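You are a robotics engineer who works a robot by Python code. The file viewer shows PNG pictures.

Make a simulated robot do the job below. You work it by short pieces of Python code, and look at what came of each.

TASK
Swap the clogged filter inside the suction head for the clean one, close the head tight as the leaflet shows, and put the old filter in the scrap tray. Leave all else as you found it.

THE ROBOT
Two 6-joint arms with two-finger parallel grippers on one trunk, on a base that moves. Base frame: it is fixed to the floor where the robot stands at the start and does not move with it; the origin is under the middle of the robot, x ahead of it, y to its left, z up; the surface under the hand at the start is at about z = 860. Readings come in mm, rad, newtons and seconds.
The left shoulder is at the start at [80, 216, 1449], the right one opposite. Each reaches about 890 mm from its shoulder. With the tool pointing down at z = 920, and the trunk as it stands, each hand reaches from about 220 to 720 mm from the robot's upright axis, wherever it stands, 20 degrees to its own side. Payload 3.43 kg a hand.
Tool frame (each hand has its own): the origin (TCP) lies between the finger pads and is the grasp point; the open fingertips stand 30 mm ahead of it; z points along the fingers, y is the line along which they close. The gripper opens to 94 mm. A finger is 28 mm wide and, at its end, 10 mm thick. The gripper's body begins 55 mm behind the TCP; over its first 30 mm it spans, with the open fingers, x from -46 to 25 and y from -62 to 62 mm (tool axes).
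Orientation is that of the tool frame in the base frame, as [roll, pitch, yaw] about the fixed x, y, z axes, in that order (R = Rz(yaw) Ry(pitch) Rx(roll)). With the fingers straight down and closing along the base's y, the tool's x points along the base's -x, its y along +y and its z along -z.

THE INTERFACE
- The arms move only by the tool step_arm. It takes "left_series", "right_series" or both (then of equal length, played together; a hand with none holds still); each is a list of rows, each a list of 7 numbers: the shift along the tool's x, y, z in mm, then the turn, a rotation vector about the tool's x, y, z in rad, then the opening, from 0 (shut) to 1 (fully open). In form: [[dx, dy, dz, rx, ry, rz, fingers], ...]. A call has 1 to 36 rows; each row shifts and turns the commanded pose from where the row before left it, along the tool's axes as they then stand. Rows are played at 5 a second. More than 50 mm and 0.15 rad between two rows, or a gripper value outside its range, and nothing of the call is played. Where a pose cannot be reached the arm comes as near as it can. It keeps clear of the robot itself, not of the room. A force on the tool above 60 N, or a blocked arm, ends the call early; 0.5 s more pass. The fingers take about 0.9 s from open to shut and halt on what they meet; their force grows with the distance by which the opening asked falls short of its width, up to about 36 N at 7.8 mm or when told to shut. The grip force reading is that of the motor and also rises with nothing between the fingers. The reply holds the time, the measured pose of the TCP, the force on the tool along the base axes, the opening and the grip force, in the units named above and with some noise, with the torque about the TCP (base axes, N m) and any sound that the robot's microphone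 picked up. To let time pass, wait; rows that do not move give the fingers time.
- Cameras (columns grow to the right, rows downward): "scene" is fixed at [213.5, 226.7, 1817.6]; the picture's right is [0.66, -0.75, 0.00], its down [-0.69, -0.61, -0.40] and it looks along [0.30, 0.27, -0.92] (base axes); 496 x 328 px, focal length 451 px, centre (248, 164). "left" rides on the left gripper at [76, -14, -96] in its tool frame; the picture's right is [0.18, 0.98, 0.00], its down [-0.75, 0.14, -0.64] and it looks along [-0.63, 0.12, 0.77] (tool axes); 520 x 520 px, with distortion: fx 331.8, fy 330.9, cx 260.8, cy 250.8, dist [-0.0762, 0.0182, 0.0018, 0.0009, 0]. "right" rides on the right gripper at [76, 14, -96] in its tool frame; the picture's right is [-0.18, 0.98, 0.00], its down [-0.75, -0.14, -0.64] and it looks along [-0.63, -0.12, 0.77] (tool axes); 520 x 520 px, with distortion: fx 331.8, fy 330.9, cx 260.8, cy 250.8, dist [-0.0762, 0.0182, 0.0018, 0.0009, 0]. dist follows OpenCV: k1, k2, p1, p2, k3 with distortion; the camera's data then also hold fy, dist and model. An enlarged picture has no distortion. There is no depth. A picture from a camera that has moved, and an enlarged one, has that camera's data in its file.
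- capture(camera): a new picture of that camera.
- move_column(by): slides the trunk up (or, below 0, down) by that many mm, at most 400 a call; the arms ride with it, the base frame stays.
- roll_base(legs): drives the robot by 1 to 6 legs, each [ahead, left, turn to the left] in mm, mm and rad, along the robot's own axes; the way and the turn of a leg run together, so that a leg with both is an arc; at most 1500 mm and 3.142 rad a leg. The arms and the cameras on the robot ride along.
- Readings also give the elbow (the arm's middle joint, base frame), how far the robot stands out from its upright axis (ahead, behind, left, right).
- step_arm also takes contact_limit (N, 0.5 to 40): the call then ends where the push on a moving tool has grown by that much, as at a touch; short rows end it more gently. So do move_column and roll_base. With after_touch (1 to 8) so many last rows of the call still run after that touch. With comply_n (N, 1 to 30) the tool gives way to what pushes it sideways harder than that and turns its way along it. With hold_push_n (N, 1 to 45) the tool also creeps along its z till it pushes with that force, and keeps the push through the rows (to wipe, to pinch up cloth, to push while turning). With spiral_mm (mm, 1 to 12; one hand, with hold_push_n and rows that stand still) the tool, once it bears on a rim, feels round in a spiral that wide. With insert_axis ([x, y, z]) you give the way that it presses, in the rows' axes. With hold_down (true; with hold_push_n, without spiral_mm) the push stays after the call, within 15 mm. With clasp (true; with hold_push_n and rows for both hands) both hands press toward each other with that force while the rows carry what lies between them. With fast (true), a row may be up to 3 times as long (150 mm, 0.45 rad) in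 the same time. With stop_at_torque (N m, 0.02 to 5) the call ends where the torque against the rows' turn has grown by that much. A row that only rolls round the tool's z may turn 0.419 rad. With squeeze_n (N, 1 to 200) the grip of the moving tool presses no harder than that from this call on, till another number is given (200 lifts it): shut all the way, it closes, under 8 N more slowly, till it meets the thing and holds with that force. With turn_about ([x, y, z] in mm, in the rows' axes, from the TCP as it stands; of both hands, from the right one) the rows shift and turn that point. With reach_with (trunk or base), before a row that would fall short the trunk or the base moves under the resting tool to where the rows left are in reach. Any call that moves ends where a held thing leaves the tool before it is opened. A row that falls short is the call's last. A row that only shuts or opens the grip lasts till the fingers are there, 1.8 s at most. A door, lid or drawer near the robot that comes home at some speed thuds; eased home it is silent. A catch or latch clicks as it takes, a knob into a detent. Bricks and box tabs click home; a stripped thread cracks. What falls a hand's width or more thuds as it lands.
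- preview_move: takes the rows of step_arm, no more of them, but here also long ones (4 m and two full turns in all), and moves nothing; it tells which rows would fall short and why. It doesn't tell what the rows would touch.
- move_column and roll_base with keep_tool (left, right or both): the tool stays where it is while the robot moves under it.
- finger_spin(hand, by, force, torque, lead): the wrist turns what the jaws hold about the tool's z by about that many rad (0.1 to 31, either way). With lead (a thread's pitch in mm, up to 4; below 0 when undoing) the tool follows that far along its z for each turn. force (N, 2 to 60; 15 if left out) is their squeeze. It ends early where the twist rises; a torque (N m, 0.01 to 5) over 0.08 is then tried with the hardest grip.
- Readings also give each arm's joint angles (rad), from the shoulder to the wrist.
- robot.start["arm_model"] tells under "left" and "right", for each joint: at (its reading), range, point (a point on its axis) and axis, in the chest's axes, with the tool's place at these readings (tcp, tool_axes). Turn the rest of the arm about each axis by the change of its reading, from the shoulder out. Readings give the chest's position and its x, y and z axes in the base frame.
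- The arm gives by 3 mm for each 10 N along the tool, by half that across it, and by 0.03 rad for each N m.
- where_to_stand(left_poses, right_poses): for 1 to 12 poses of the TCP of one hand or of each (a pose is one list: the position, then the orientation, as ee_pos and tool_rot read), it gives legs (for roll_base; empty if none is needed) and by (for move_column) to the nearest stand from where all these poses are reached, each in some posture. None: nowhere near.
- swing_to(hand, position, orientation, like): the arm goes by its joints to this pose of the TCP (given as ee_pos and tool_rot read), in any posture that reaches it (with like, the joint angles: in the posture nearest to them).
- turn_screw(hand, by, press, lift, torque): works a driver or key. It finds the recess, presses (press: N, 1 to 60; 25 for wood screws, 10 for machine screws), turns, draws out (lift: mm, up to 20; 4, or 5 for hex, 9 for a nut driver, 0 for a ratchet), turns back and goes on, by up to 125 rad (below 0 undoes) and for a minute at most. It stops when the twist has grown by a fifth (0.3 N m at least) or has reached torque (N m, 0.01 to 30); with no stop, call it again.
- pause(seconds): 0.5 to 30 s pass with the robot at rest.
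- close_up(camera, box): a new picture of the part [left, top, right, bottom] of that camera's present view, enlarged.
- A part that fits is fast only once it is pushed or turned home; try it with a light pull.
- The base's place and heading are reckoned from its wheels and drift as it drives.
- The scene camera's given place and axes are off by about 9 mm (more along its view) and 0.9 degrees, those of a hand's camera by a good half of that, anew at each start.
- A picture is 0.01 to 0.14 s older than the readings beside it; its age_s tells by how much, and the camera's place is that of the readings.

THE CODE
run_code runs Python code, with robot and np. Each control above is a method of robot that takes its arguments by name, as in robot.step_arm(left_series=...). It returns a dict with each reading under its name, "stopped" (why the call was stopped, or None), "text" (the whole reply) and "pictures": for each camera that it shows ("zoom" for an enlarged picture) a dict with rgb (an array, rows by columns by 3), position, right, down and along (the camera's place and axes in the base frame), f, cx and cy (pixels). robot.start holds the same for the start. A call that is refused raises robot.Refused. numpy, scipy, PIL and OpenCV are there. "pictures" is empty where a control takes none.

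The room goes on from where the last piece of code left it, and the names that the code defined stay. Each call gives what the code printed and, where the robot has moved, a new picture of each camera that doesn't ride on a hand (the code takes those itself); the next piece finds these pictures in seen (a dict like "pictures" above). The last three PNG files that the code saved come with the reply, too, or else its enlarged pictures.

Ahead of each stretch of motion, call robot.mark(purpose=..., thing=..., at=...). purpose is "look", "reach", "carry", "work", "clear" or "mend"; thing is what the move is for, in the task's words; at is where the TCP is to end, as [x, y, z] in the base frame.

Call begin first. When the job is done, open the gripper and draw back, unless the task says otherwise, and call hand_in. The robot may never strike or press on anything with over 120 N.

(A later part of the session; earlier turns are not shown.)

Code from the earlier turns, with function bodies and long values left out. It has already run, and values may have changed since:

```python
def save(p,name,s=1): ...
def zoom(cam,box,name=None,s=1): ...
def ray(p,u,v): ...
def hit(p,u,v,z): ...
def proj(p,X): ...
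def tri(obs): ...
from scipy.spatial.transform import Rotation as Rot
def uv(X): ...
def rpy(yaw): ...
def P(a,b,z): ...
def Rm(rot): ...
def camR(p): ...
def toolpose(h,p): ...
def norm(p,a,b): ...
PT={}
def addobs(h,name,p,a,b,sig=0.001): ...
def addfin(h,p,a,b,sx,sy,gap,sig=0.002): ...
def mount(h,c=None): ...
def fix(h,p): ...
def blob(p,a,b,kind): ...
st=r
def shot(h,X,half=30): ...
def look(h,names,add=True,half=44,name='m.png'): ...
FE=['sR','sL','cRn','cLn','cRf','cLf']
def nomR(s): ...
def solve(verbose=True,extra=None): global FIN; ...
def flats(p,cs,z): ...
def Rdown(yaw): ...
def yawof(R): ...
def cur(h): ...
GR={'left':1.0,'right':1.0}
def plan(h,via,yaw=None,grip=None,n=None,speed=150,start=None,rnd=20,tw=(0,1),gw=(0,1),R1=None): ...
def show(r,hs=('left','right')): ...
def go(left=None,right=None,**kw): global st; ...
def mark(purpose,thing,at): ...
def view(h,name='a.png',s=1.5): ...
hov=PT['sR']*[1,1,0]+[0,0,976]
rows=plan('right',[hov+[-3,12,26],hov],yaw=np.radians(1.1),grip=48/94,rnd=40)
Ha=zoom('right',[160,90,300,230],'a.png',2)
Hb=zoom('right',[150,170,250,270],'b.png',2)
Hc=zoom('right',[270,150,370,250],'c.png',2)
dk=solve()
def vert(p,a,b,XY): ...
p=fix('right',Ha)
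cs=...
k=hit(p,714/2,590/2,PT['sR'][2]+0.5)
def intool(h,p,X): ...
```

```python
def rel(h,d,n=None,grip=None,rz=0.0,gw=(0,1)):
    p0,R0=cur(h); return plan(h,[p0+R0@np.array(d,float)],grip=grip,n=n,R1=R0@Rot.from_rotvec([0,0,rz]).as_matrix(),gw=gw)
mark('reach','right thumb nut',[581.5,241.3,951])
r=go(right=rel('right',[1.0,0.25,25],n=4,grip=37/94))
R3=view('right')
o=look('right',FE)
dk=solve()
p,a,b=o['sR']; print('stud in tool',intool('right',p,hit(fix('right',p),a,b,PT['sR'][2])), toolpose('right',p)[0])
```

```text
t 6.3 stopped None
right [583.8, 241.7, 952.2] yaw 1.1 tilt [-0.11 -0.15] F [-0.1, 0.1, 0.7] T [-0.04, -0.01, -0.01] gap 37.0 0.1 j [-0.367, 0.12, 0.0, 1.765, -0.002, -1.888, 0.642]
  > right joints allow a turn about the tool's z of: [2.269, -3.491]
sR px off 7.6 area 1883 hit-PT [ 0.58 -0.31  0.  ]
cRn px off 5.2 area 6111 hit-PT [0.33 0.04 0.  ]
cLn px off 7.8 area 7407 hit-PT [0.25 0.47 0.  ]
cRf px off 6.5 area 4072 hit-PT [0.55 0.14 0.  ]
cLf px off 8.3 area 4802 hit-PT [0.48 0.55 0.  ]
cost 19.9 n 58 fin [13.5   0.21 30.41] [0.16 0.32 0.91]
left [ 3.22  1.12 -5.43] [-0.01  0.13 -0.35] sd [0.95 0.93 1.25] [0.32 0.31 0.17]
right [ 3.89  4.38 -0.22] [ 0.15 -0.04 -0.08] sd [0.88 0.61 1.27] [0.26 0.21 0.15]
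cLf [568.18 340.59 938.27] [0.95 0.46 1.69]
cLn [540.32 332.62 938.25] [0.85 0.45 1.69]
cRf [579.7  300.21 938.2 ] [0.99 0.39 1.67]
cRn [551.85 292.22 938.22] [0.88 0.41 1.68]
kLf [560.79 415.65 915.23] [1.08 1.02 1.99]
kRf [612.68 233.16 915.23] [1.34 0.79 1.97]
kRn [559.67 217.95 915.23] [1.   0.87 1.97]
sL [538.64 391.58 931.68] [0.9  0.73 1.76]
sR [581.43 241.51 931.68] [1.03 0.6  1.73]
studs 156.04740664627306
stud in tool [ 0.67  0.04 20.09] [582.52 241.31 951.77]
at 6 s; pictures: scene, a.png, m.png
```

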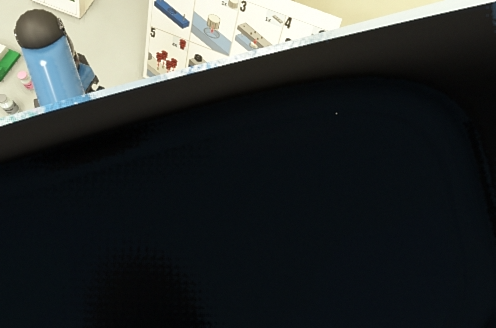

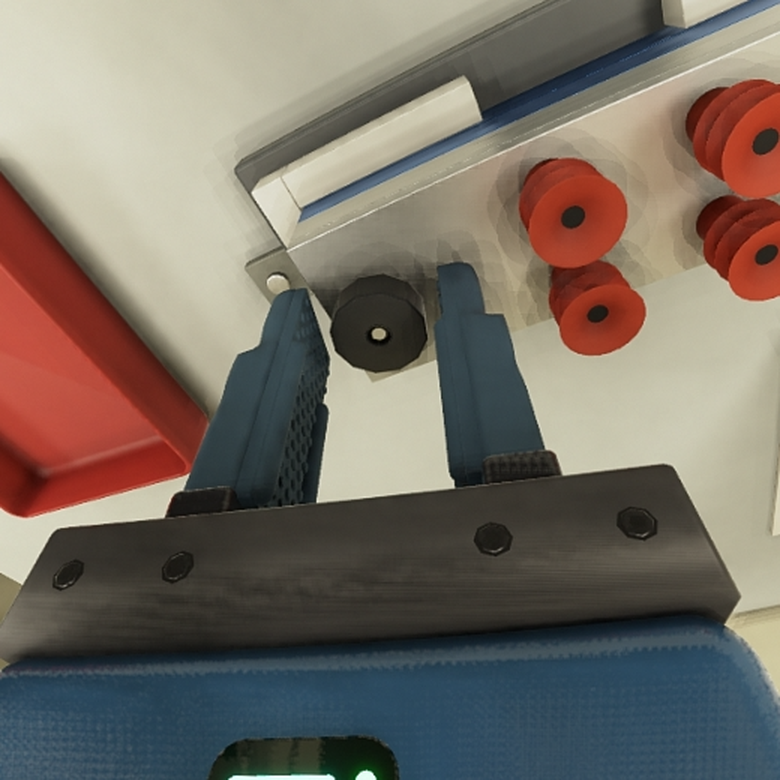

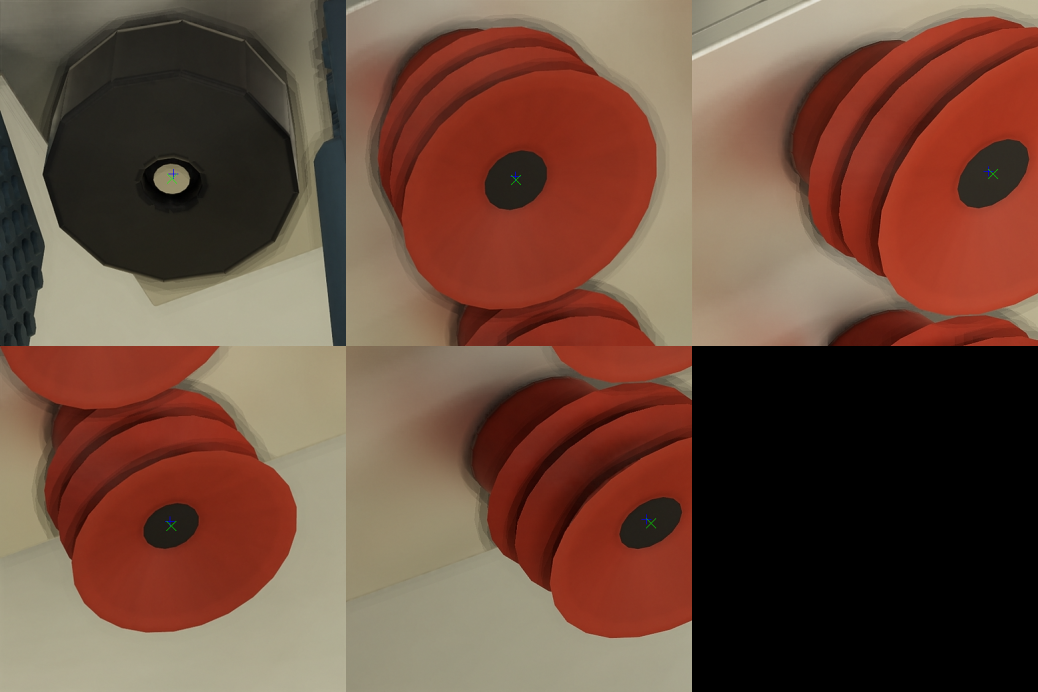

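```python
N0=zoom('right',[200,165,304,269])
mark('work','right thumb nut',[582,241.4,955])
r=robot.finger_spin(hand='right',by=-18.85,force=20,torque=1.0,lead=-1.0); st=r; show(r,['right'])
R4=view('right')
N1=zoom('right',[200,165,304,269],'b.png',2)
```

```text
t 80.7 stopped None
right [583.4, 242.7, 954.5] yaw -179.5 tilt [-0.12  0.26] F [-0.3, 0.2, 0.5] T [-0.02, 0.0, -0.03] gap 41.0 0.1 j [-0.365, 0.119, 0.0, 1.778, 0.005, -1.895, -2.487]
  > left_mean force: [-0.02, 0.1, 0.02]
  > right_mean force: [-0.08, -0.17, 0.33]
  > fingers rolled: -18.85
  > strokes: 7
at 81 s; pictures: scene, a.png, b.png
```

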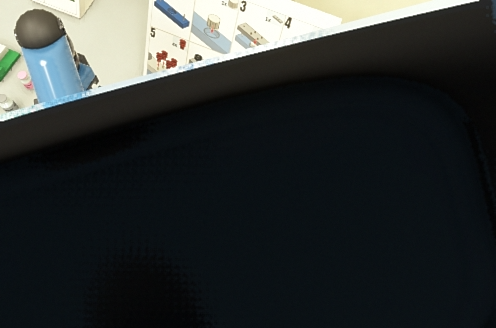

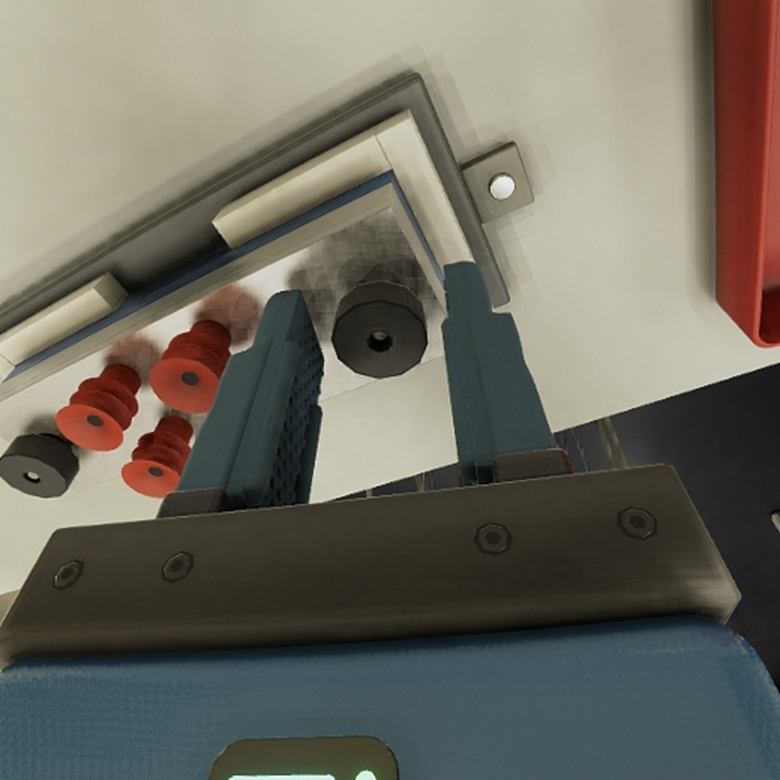

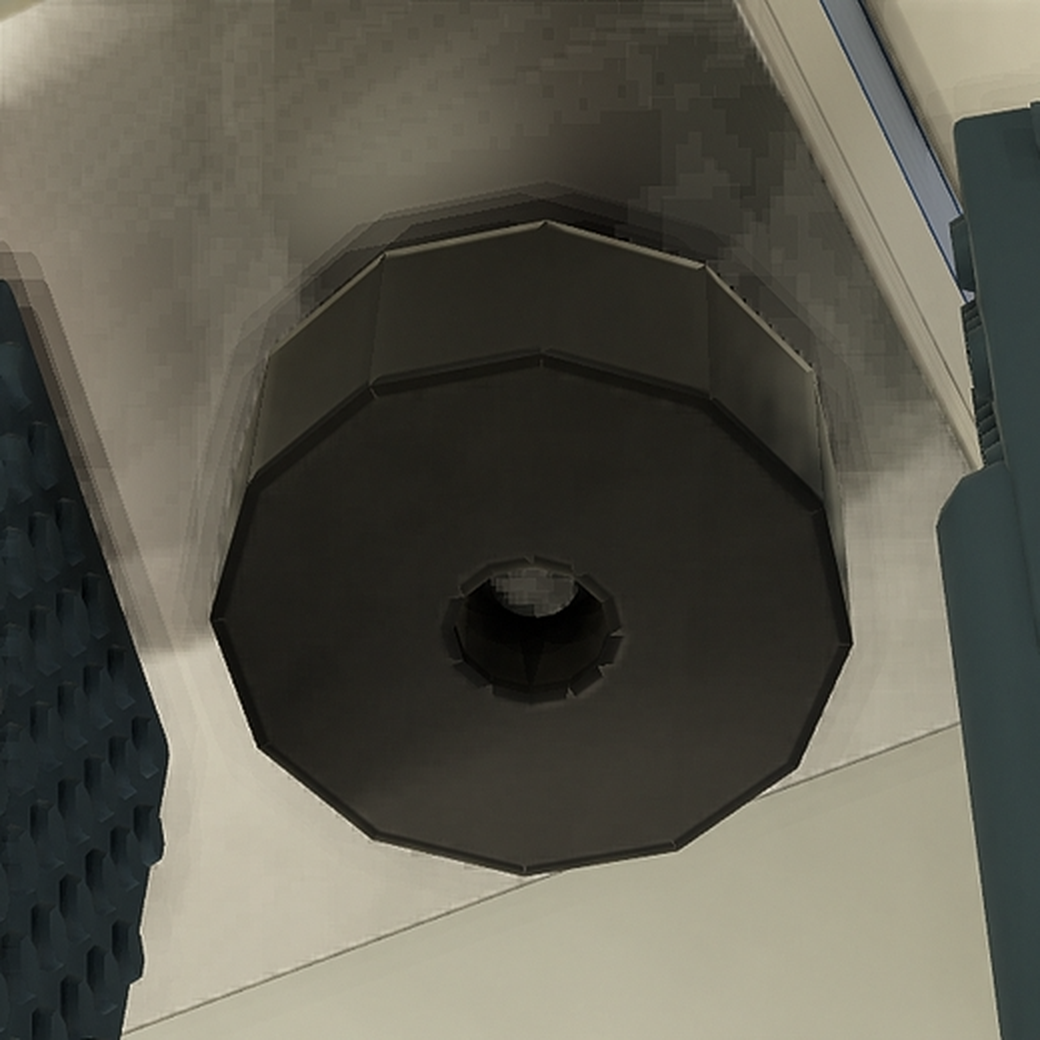

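```python
o=look('right',['sL','cRn','cLn','cRf','cLf'],add=False)
p=fix('right',N1)
cs=[(541,351),(713,388),(823,505),(853,644),(797,766),(678,851),(525,875),(374,839),(258,747),(211,619),(246,490),(370,381)]
for z in (933,935,937): print(flats(p,cs,z))
print('stud',hit(p,535/2,583/2,PT['sR'][2]),PT['sR'])
```

```text
sL px off 14.4 area 680 hit-PT [ 0.29 -1.88  0.  ]
cLn px off 9.1 area 1504 hit-PT [ 0.41 -1.07  0.  ]
cRf px off 6.3 area 2776 hit-PT [ 0.01 -0.53  0.  ]
cLf px off 10.6 area 1961 hit-PT [ 0.19 -1.11  0.  ]
(array([579.55, 241.7 , 933.  ]), array([14.23, 14.66, 14.2 , 14.21, 14.19, 14.31, 14.21, 14.21, 14.23, 14.18, 14.18, 14.35]), np.float64(-12.353670525636037))
(array([580.96, 241.38, 935.  ]), array([13.99, 14.41, 13.96, 13.97, 13.95, 14.07, 13.97, 13.97, 13.98, 13.94, 13.94, 14.11]), np.float64(-12.353670525636064))
(array([582.38, 241.06, 937.  ]), array([13.75, 14.16, 13.72, 13.73, 13.71, 13.83, 13.73, 13.73, 13.74, 13.7 , 13.69, 13.86]), np.float64(-12.353670525636058))
stud [581.09 241.32 931.68] [581.43 241.51 931.68]
at 81 s; pictures: m.png
```

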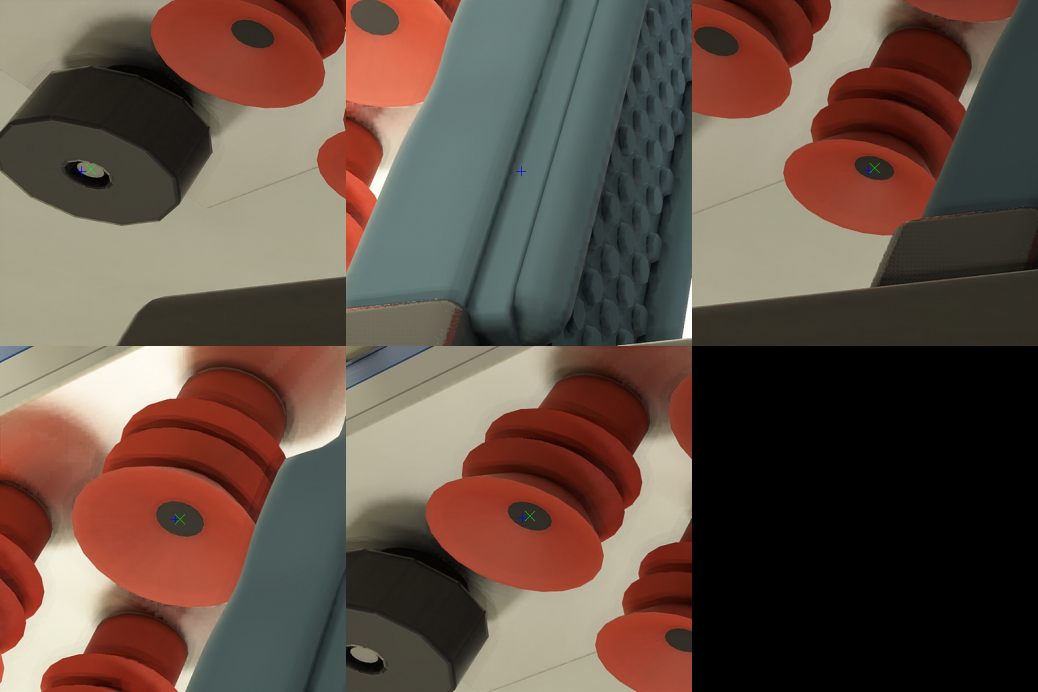

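```python
for n,(pp,a,b) in o.items(): addobs('right',n,pp,a,b)
addobs('right','sR',N1,535/2,583/2,0.002)
dk=solve()
print('stud in tool',intool('right',N1,hit(fix('right',N1),535/2,583/2,PT['sR'][2])), toolpose('right',N1)[0])
mark('work','right thumb nut',[582,241.4,960])
r=robot.finger_spin(hand='right',by=-31,force=20,torque=1.0,lead=-1.0); st=r; show(r,['right'])
R4=view('right')
N2=zoom('right',[200,165,304,269],'b.png',2)
```

```text
cost 22.7 n 68 fin [13.55  0.3  30.45] [0.13 0.23 0.89]
left [ 3.4   1.09 -5.65] [-0.01  0.12 -0.35] sd [0.87 0.93 1.17] [0.32 0.31 0.17]
right [ 4.22  4.97 -0.25] [ 0.03 -0.22 -0.14] sd [0.62 0.43 1.1 ] [0.19 0.16 0.14]
cLf [568.04 340.55 938.26] [0.46 0.43 1.1 ]
cLn [540.16 332.61 938.25] [0.46 0.42 1.1 ]
cRf [579.56 300.19 938.25] [0.43 0.34 1.09]
cRn [551.67 292.22 938.26] [0.42 0.35 1.1 ]
kLf [560.66 415.37 915.44] [0.72 0.88 1.42]
kRf [612.56 232.97 915.45] [0.78 0.62 1.4 ]
kRn [559.49 217.83 915.44] [0.56 0.68 1.39]
sL [538.48 391.39 931.86] [0.55 0.63 1.12]
sR [581.23 241.44 931.9 ] [0.43 0.41 1.11]
studs 155.9273958859212
stud in tool [-1.19  0.06 22.35] [582.5  241.21 954.24]
t 109.7 stopped it has come off its thread and is still held
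right [583.4, 242.0, 960.5] yaw -169.7 tilt [-0.22  0.23] F [0.6, -0.9, -0.8] T [-0.04, 0.02, -0.03] gap 25.7 20.3 j [-0.365, 0.124, 0.0, 1.791, 0.005, -1.915, -2.66]
  > fingers rolled: -6.458
  > strokes: 3
  > stopped: it has come off its thread and is still held
at 110 s; pictures: scene, a.png, b.png
```

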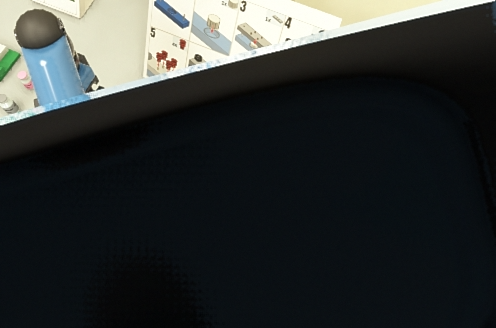

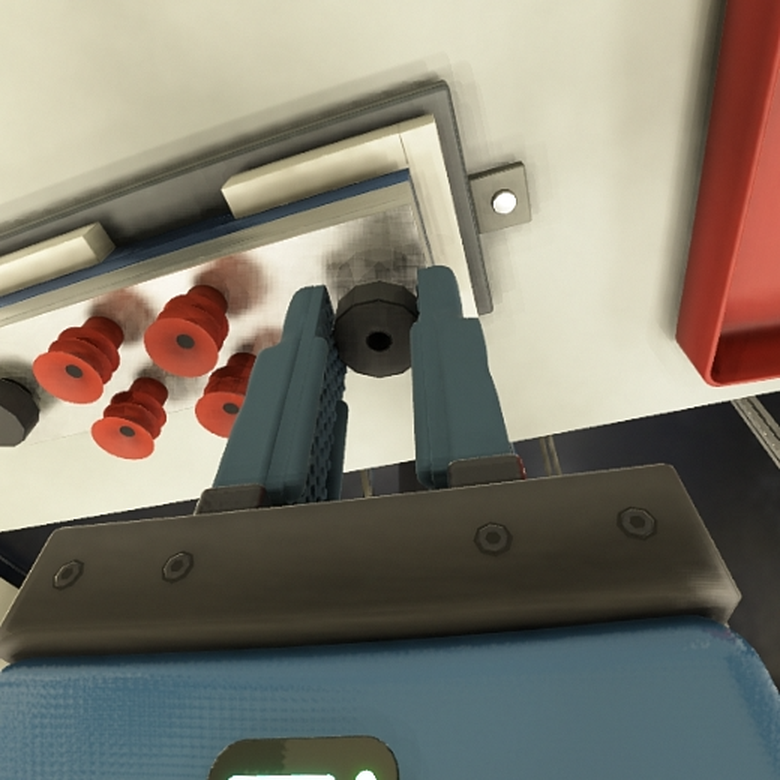

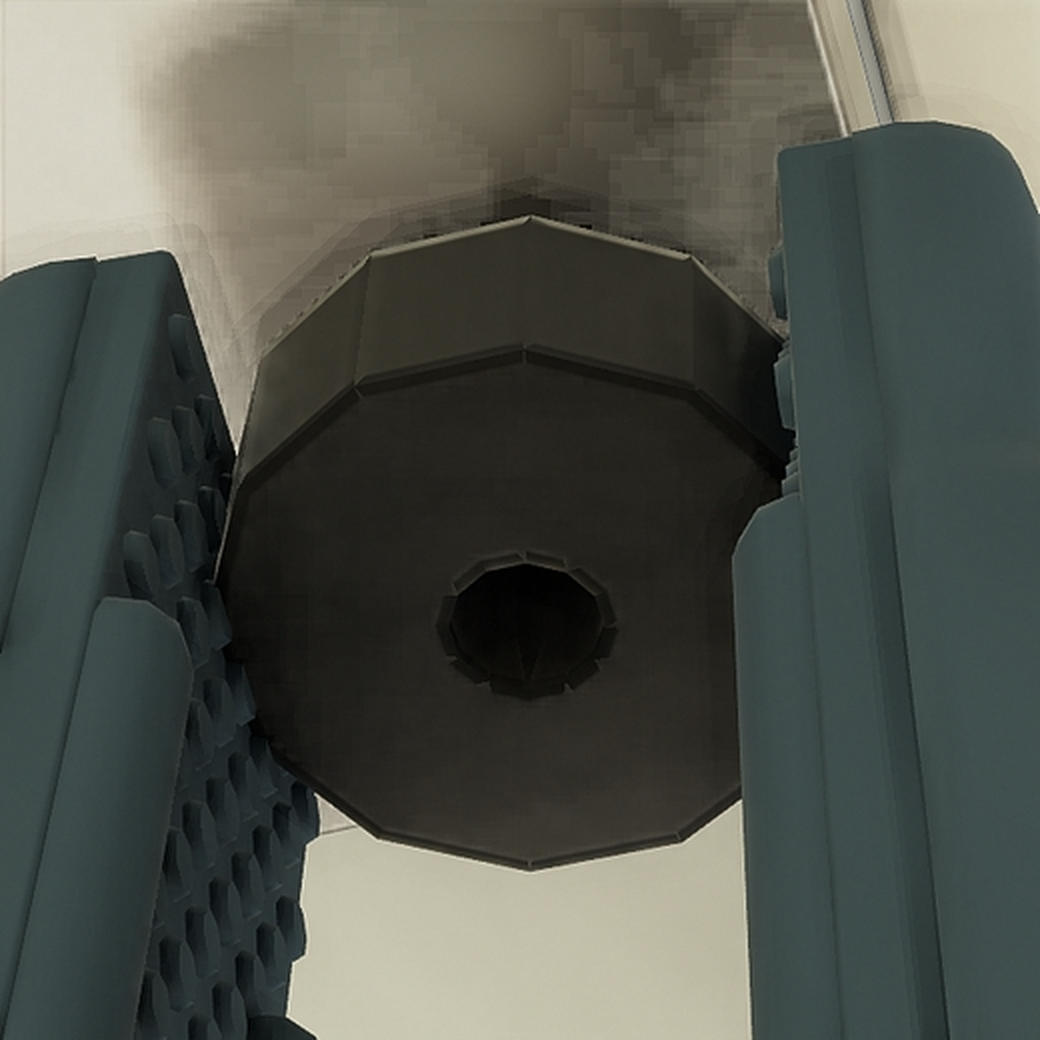

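```python
HC=(PT['sL']+PT['sR'])/2*[1,1,0]; d=PT['sL']-PT['sR']; HA=np.arctan2(-d[0],d[1]); hu=np.array([np.cos(HA),np.sin(HA),0]); hv=np.array([-np.sin(HA),np.cos(HA),0])
def H(a,b,z): return HC+a*hu+b*hv+np.array([0,0,z])
def toH(X): d=np.array(X)-HC; return np.array([d@hu,d@hv,X[2]])
print(HC,np.degrees(HA))
OFF={'right':dict(reading=cur('right'),cam=toolpose('right',N2))}
GR['right']=0.0
p0,_=cur('right')
mark('carry','right thumb nut',H(88,-90,898))
r=go(right=plan('right',[p0+[0,0,18]],n=4),contact_limit=6,squeeze_n=20)
if r['stopped'] is None:
    p0,R0=cur('right')
    n=22
    def plan_yaw(h,via,yaw0,yaw1,n,tw=(0,1),**kw):
        # as plan(), with the yaw given unwrapped
        p0,R0=cur(h); ease=lambda t:(lambda t:t*t*(3-2*t))(np.clip(t,0,1))
        base=plan(h,via,n=n,**kw); pos=[p0]
        for row in base: pos.append(pos[-1]+R0@np.array(row[:3]))
        err=Rot.from_matrix(Rdown(yaw0)@R0.T).as_rotvec(); rows=[]; RR=R0
        for k in range(1,n+1):
            e=ease((k/n-tw[0])/(tw[1]-tw[0]))
            R=Rot.from_rotvec([0,0,(yaw1-yaw0)*e]).as_matrix()@Rot.from_rotvec(err*e).as_matrix()@R0
            rows.append([float(x) for x in np.r_[RR.T@(pos[k]-pos[k-1]),Rot.from_matrix(RR.T@R).as_rotvec(),base[k-1][6]]]); RR=R
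        return rows
    y0=yawof(R0)%(2*np.pi)
    n=34
    rr=plan_yaw('right',[H(88,-90,985),H(88,-90,910)],y0,np.radians(10),n,rnd=35)
    ll=plan('left',[PT['sL']*[1,1,0]+[-6,25,1000],PT['sL']*[1,1,0]+[0,0,976]],yaw=np.radians(-28.8),grip=46/94,n=n,rnd=60)
    print(np.abs(np.array(rr)).max(0),np.abs(np.array(ll)).max(0))
    print(robot.preview_move(left_series=ll,right_series=rr)['text'])
R5=view('right')
```

```text
[559.86 316.42   0.  ] 15.911394541289978
t 111.0 stopped None
right [583.8, 241.2, 979.5] yaw -169.7 tilt [-0.24  0.34] F [-0.7, 0.4, -0.8] T [-0.03, -0.03, -0.04] gap 25.7 20.9 j [-0.365, 0.134, 0.0, 1.836, 0.005, -1.969, -2.66]
  > right joints allow a turn about the tool's z of: [5.585, -0.349]
[4.55 6.03 6.06 0.   0.   0.14 0.  ] [10.59 17.81  3.97  0.    0.    0.04  0.98]
left hand would fall short: row 7, 10, 13 (row 7: joint 5 at its end (1 is at the shoulder); short by 13.0 mm and 0.017 rad; another posture of the arm reaches the last pose; with reach_with the robot looks for a place from which the rows are in reach)
at 111 s; pictures: scene, a.png
```

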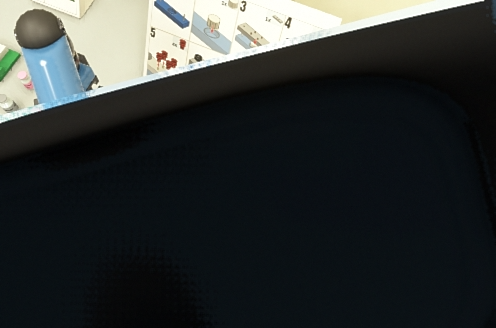

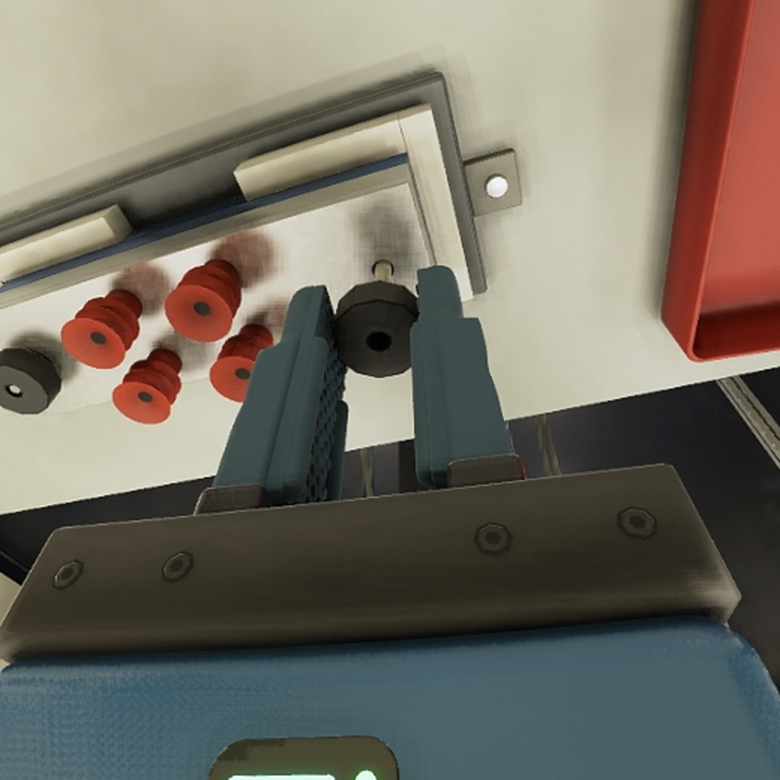

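```python
n=16
rr=plan('right',[H(88,-90,982),H(88,-90,912)],yaw=np.radians(181),n=n,rnd=40)
pl,_=cur('left'); print(toH(pl))
ll=plan('left',[H(-45,430,978),PT['sL']*[1,1,0]+[0,0,976]],yaw=np.radians(-28.8),grip=46/94,n=n,rnd=60)
t=robot.preview_move(left_series=ll,right_series=rr)['text']; print(t,np.abs(np.array(ll)).max(0))
if 'every row' in t:
    mark('carry','right thumb nut',H(88,-90,898))
    r=go(left=ll,right=rr)
    view('right','a.png'); view('left','b.png')
    oL=look('left',FE,add=False)
```

```text
[ -39.    513.76 1007.9 ]
every row is in reach [22.77 37.45  7.5   0.    0.    0.07  0.97]
t 114.5 stopped None
left [538.1, 390.9, 977.9] yaw -28.7 tilt [0.05 0.34] F [0.7, 0.2, 0.0] T [0.0, 0.01, -0.02] gap 45.9 0.1 j [-0.354, 0.131, 0.0, 1.838, -0.005, -1.967, -0.447]
right [668.9, 255.1, 911.3] yaw -178.7 tilt [-0.17  0.09] F [0.2, -0.1, 0.3] T [-0.01, 0.03, -0.01] gap 25.7 20.6 j [-0.274, 0.325, 0.0, 1.361, 0.002, -1.689, -2.597]
  > left joints allow a turn about the tool's z of: [2.443, -3.316]
  > right joints allow a turn about the tool's z of: [5.585, -0.349]
sL px off 7.8 area 1465 hit-PT [ 0.38 -0.59  0.  ]
cRn px off 11.5 area 1564 hit-PT [0.36 1.1  0.  ]
cLn px off 155.6 area 3696 hit-PT [ -0.65 -15.27   0.  ]
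cRf px off 89.0 area 5946 hit-PT [-11.88   5.64   0.  ]
cLf px off 153.8 area 363 hit-PT [-14.09  12.65   0.  ]
at 114 s; pictures: scene, a.png, b.png, m.png
```

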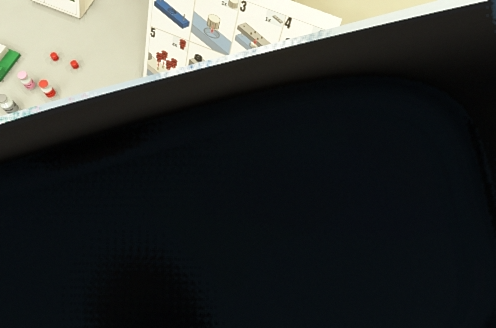

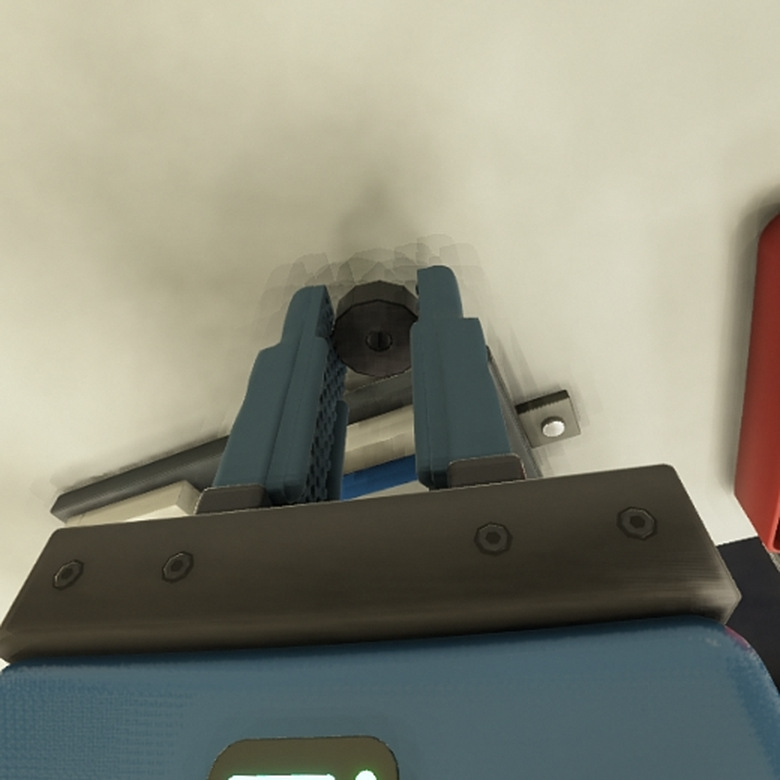

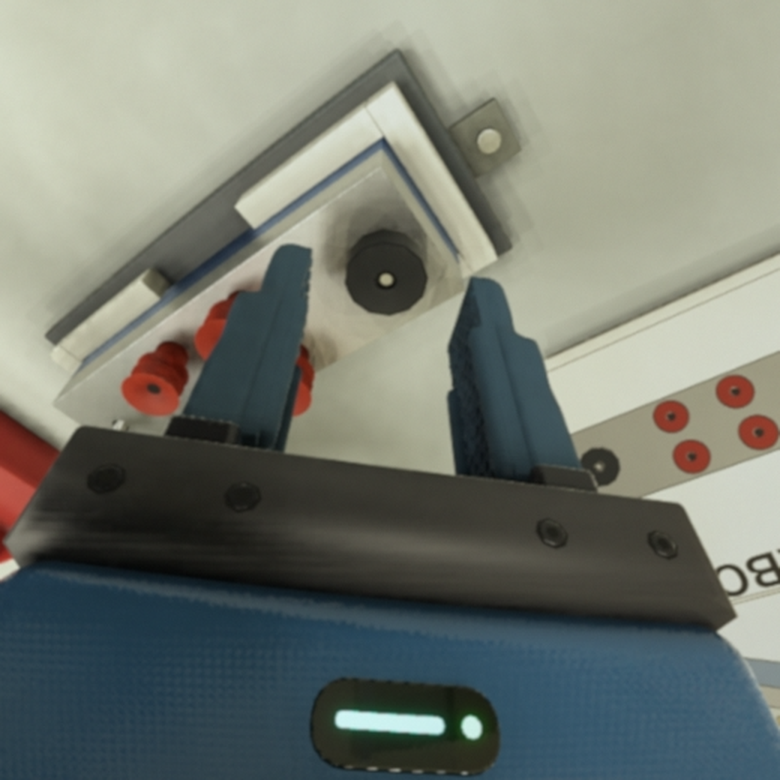

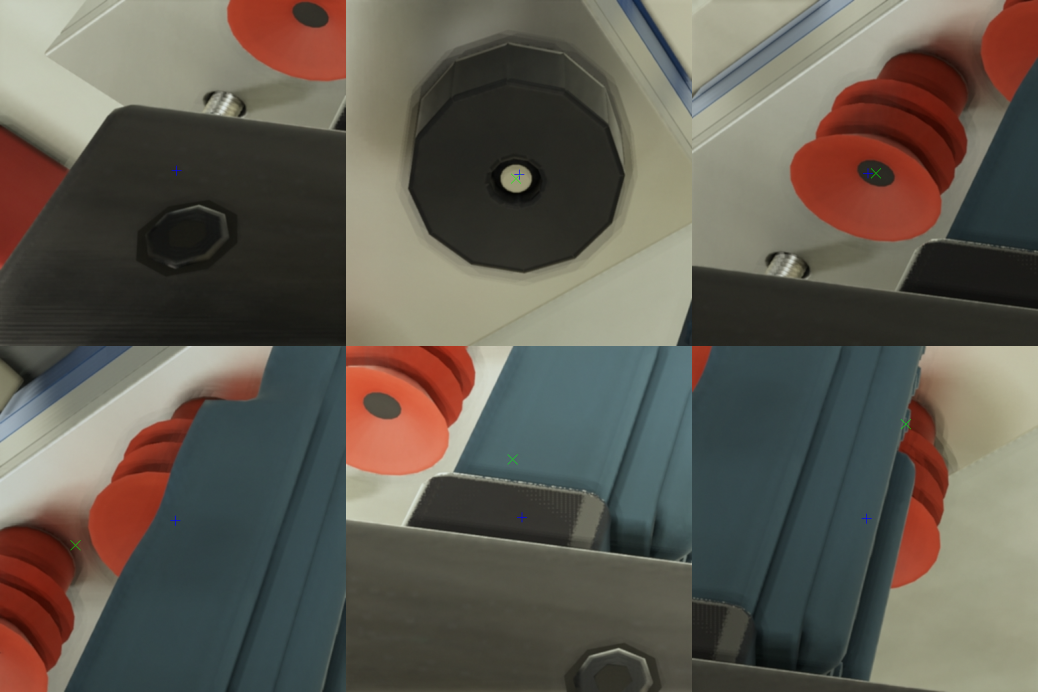

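```python
for n in ('sL','cRn'): addobs('left',n,*oL[n])
La=zoom('left',[170,140,350,320],'a.png',2)
mark('carry','right thumb nut',H(88,-90,897))
rows=[[0,0,3,0,0,0,0]]*3+[[0,0,1.5,0,0,0,0]]*8
r=go(right=rows,contact_limit=3)
view('right','b.png')
```

```text
t 117.1 stopped stopped in row 11 (right hand): the force on the tool changed by as much as was asked; the commanded pose now lies on the row's line, as far along as the tool got
right [669.4, 255.0, 894.0] yaw -178.7 tilt [-0.17  0.09] F [-0.9, 0.7, 0.9] T [0.0, 0.0, 0.01] gap 25.7 20.2 j [-0.276, 0.328, 0.0, 1.302, 0.002, -1.632, -2.595]
  > right joints allow a turn about the tool's z of: [5.585, -0.349]
  > stopped in row 11 (right hand): the force on the tool changed by as much as was asked; the commanded pose now lies on the row's line, as far along as the tool got
at 117 s; pictures: scene, a.png, b.png
```

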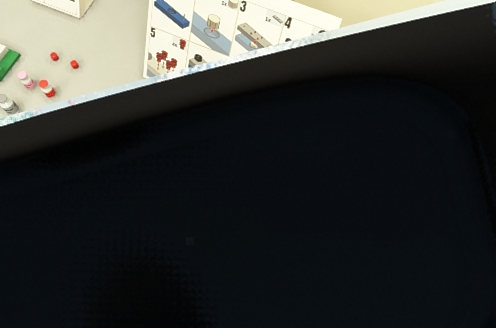

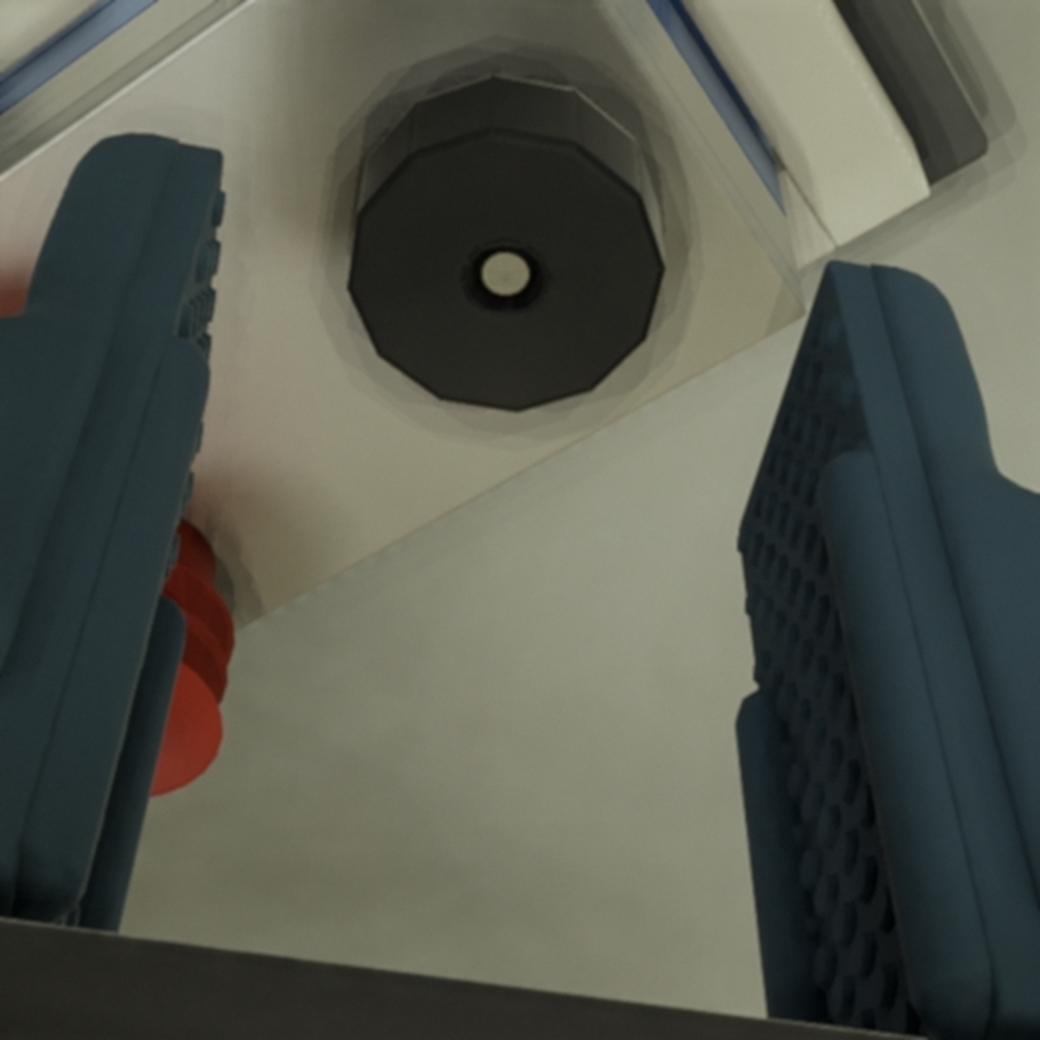

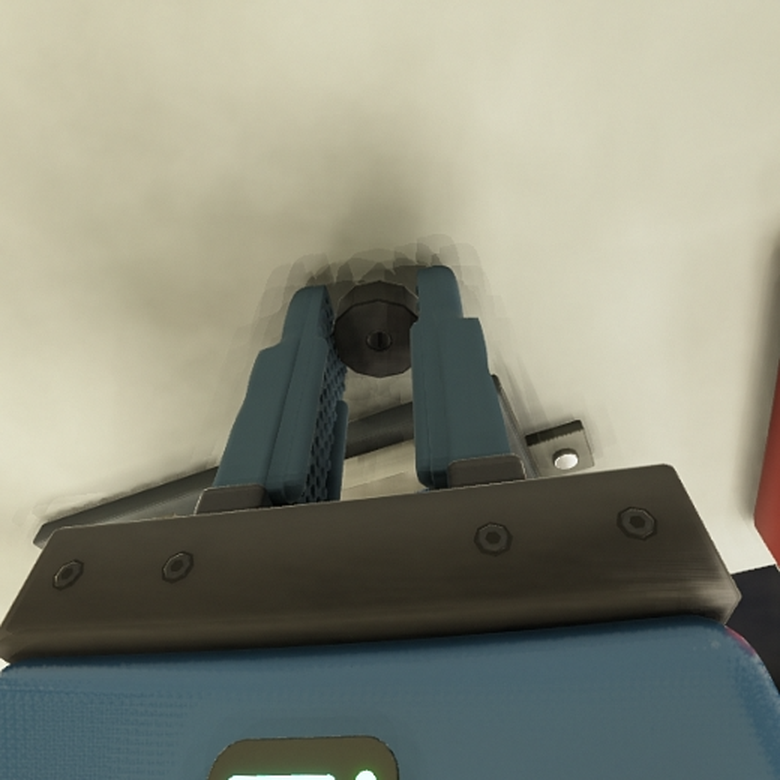

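```python
NR_place=dict(reading=cur('right'),cam=toolpose('right',robot.capture(camera='right')['pictures']['right']))
addfin('left',La,224/2,151/2,1,-1,45.9,0.003);addfin('left',La,828/2,259/2,1,1,45.9,0.003);addfin('left',La,738/2,541/2,-1,1,45.9,0.003)
addobs('left','kLf',La,805/2,314/2,0.003)
dk=solve()
p0,R0=cur('right')
mark('clear','right thumb nut',H(125,-205,975))
GR['right']=46/94
rows=[[0,0,0,0,0,0,46/94]]+plan('right',[p0+[0,0,50],H(125,-205,975)],yaw=np.radians(170),grip=56/94,n=9,rnd=35,tw=(0.3,1),gw=(0.4,1))
print(robot.preview_move(right_series=rows)['text'])
r=go(right=rows)
R6=view('right','a.png')
print(toH(hit(fix('right',R6),260,150,880)))
```

```text
cost 33.2 n 80 fin [13.62  0.4  30.48] [0.13 0.21 0.89]
left [ 4.01  2.03 -5.98] [-0.05 -0.22 -0.4 ] sd [0.78 0.78 1.15] [0.3  0.26 0.14]
right [ 4.31  4.99 -0.15] [ 0.   -0.22 -0.2 ] sd [0.59 0.4  1.06] [0.19 0.15 0.12]
cLf [568.04 340.37 938.34] [0.41 0.34 1.06]
cLn [540.22 332.42 938.33] [0.41 0.34 1.06]
cRf [579.59 300.1  938.33] [0.4  0.31 1.05]
cRn [551.77 292.14 938.3 ] [0.39 0.32 1.06]
kLf [560.53 414.82 915.68] [0.63 0.63 1.31]
kRf [612.58 233.02 915.66] [0.73 0.6  1.3 ]
kRn [559.63 217.89 915.67] [0.52 0.63 1.29]
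sL [538.49 391.01 932.04] [0.46 0.46 1.07]
sR [581.31 241.45 932.03] [0.42 0.4  1.06]
studs 155.56511003783854
every row is in reach
t 119.9 stopped None
right [735.3, 152.8, 974.3] yaw 169.7 tilt [ 0.03 -0.16] F [0.1, -0.3, -0.4] T [-0.01, 0.03, -0.01] gap 56.6 0.2 j [-0.024, 0.386, 0.0, 1.468, -0.002, -1.854, -2.642]
  > right joints allow a turn about the tool's z of: [5.585, -0.349]
[ 122.28 -207.46  880.  ]
at 120 s; pictures: scene, a.png
```

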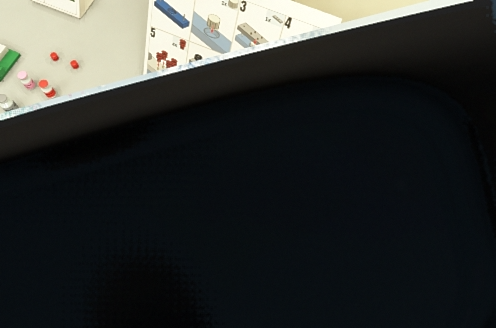

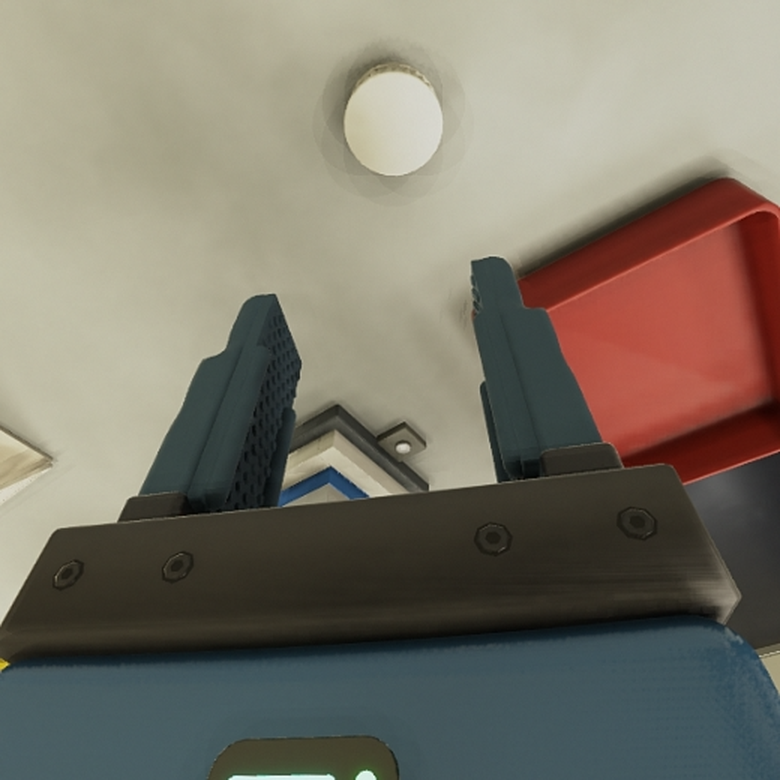

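```python
CF=zoom('right',[215,30,311,126],'a.png',2)
oL=look('left',['sL'],add=False)
p,a,b=oL['sL']; s=intool('left',p,hit(fix('left',p),a,b,PT['sL'][2])); print('stud in tool',s,toolpose('left',p)[0])
mark('reach','left thumb nut',PT['sL']+[0,0,20])
r=go(left=rel('left',[s[0],s[1],s[2]-19.5],n=4,grip=37/94))
view('left','b.png')
oL=look('left',['sL','cRn','cLn'],add=False)
p,a,b=oL['sL']; s=intool('left',p,hit(fix('left',p),a,b,PT['sL'][2])); print('stud in tool',s,toolpose('left',p)[0])
```

```text
sL px off 1.2 area 1447 hit-PT [ 0.11 -0.05  0.  ]
stud in tool [-0.33  0.04 43.94] [538.19 390.92 975.99]
t 121.7 stopped None
left [537.4, 390.9, 952.1] yaw -28.8 tilt [-0.13  0.11] F [0.4, 0.0, 1.0] T [-0.02, 0.04, -0.03] gap 36.7 0.0 j [-0.353, 0.117, 0.0, 1.777, -0.003, -1.894, -0.447]
  > left joints allow a turn about the tool's z of: [2.443, -3.316]
sL px off 19.4 area 1782 hit-PT [ 1.61 -0.69  0.  ]
cRn px off 195.8 area 1742 hit-PT [-7.1  22.53  0.  ]
cLn px off 19.8 area 2493 hit-PT [ 1.71 -1.47  0.  ]
stud in tool [-1.3   0.39 21.68] [538.86 390.53 953.73]
at 122 s; pictures: scene, a.png, b.png, m.png
```

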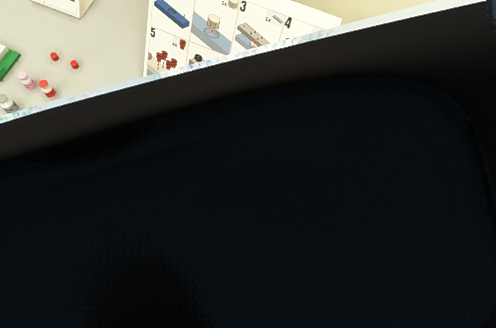

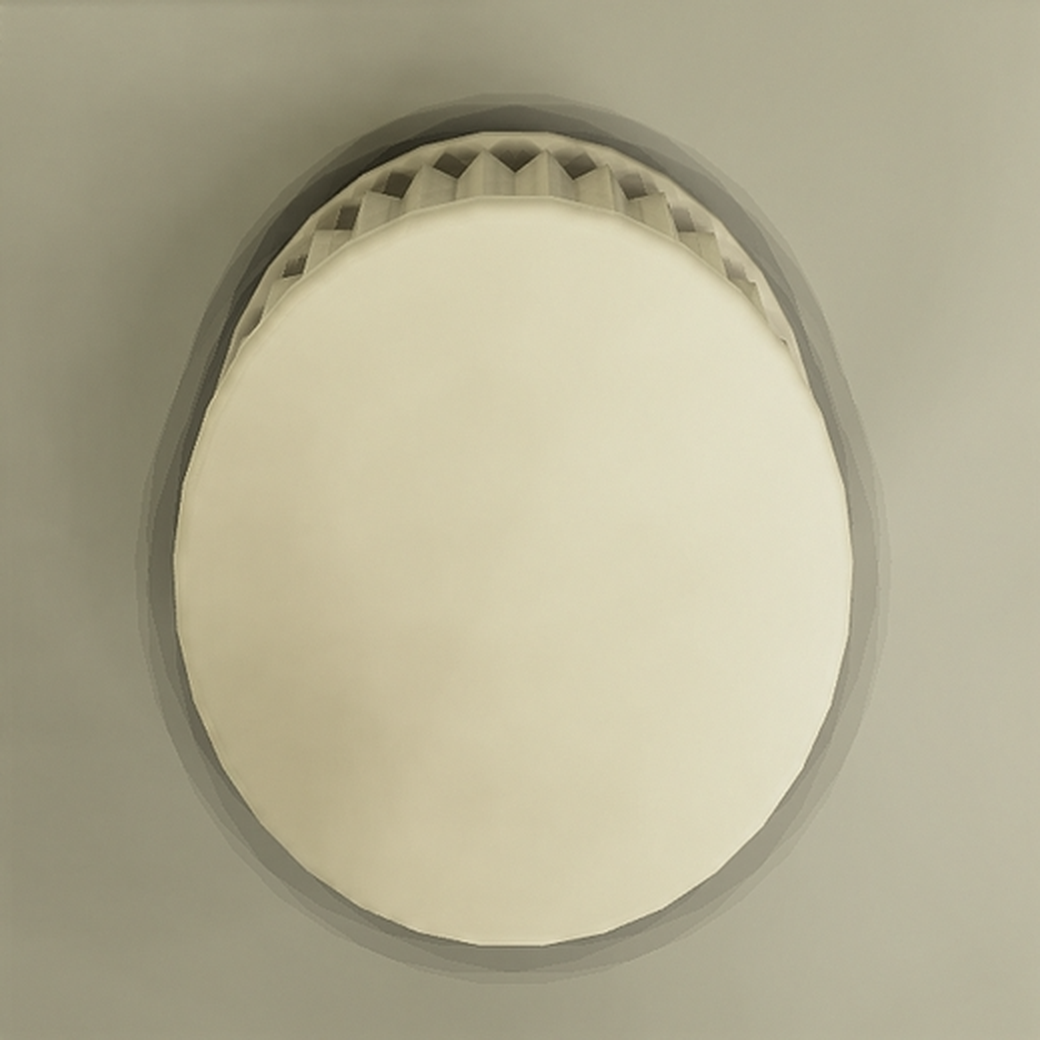

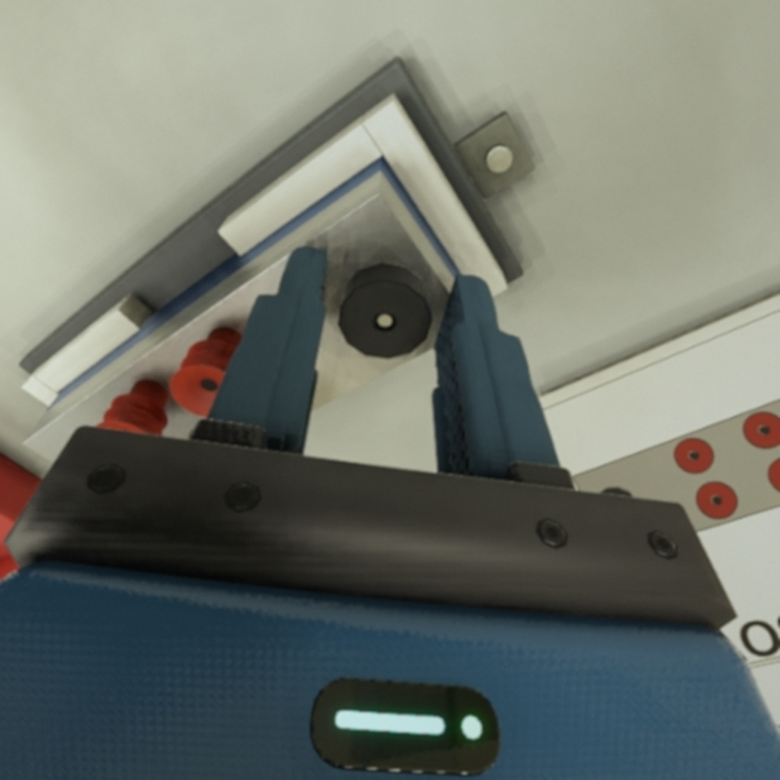

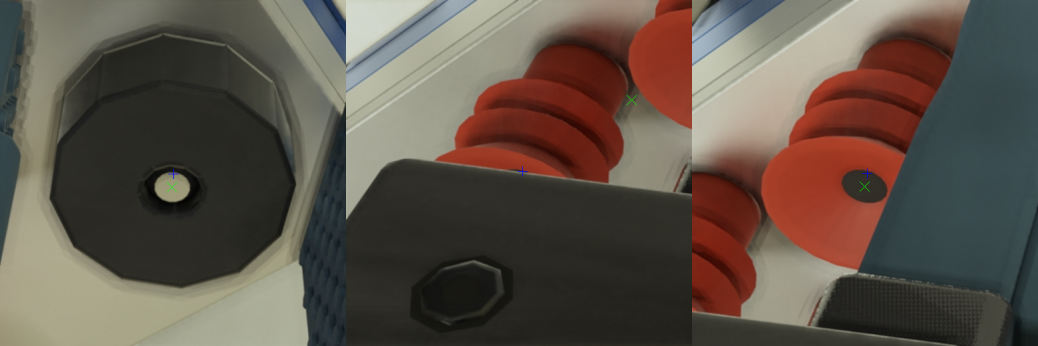

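```python
for n in ('sL','cLn'): addobs('left',n,*oL[n])
M0=zoom('left',[205,155,309,259])
mark('work','left thumb nut',PT['sL']+[0,0,28])
r=robot.finger_spin(hand='left',by=-31,force=20,torque=1.0,lead=-1.0); st=r; show(r,['left'])
view('left','a.png')
M1=zoom('left',[205,155,309,259],'b.png',2)
```

```text
t 182.9 stopped None
left [540.4, 391.6, 956.1] yaw 141.2 tilt [-0.66 -0.18] F [0.1, -0.5, 0.0] T [-0.03, -0.02, -0.03] gap 42.2 0.1 j [-0.347, 0.126, 0.0, 1.775, 0.003, -1.911, 2.517]
  > left_mean force: [-0.35, 0.18, 0.47]
  > right_mean force: [-0.17, 0.25, 0.06]
  > fingers rolled: -15.533
  > strokes: 6
at 183 s; pictures: scene, a.png, b.png
```

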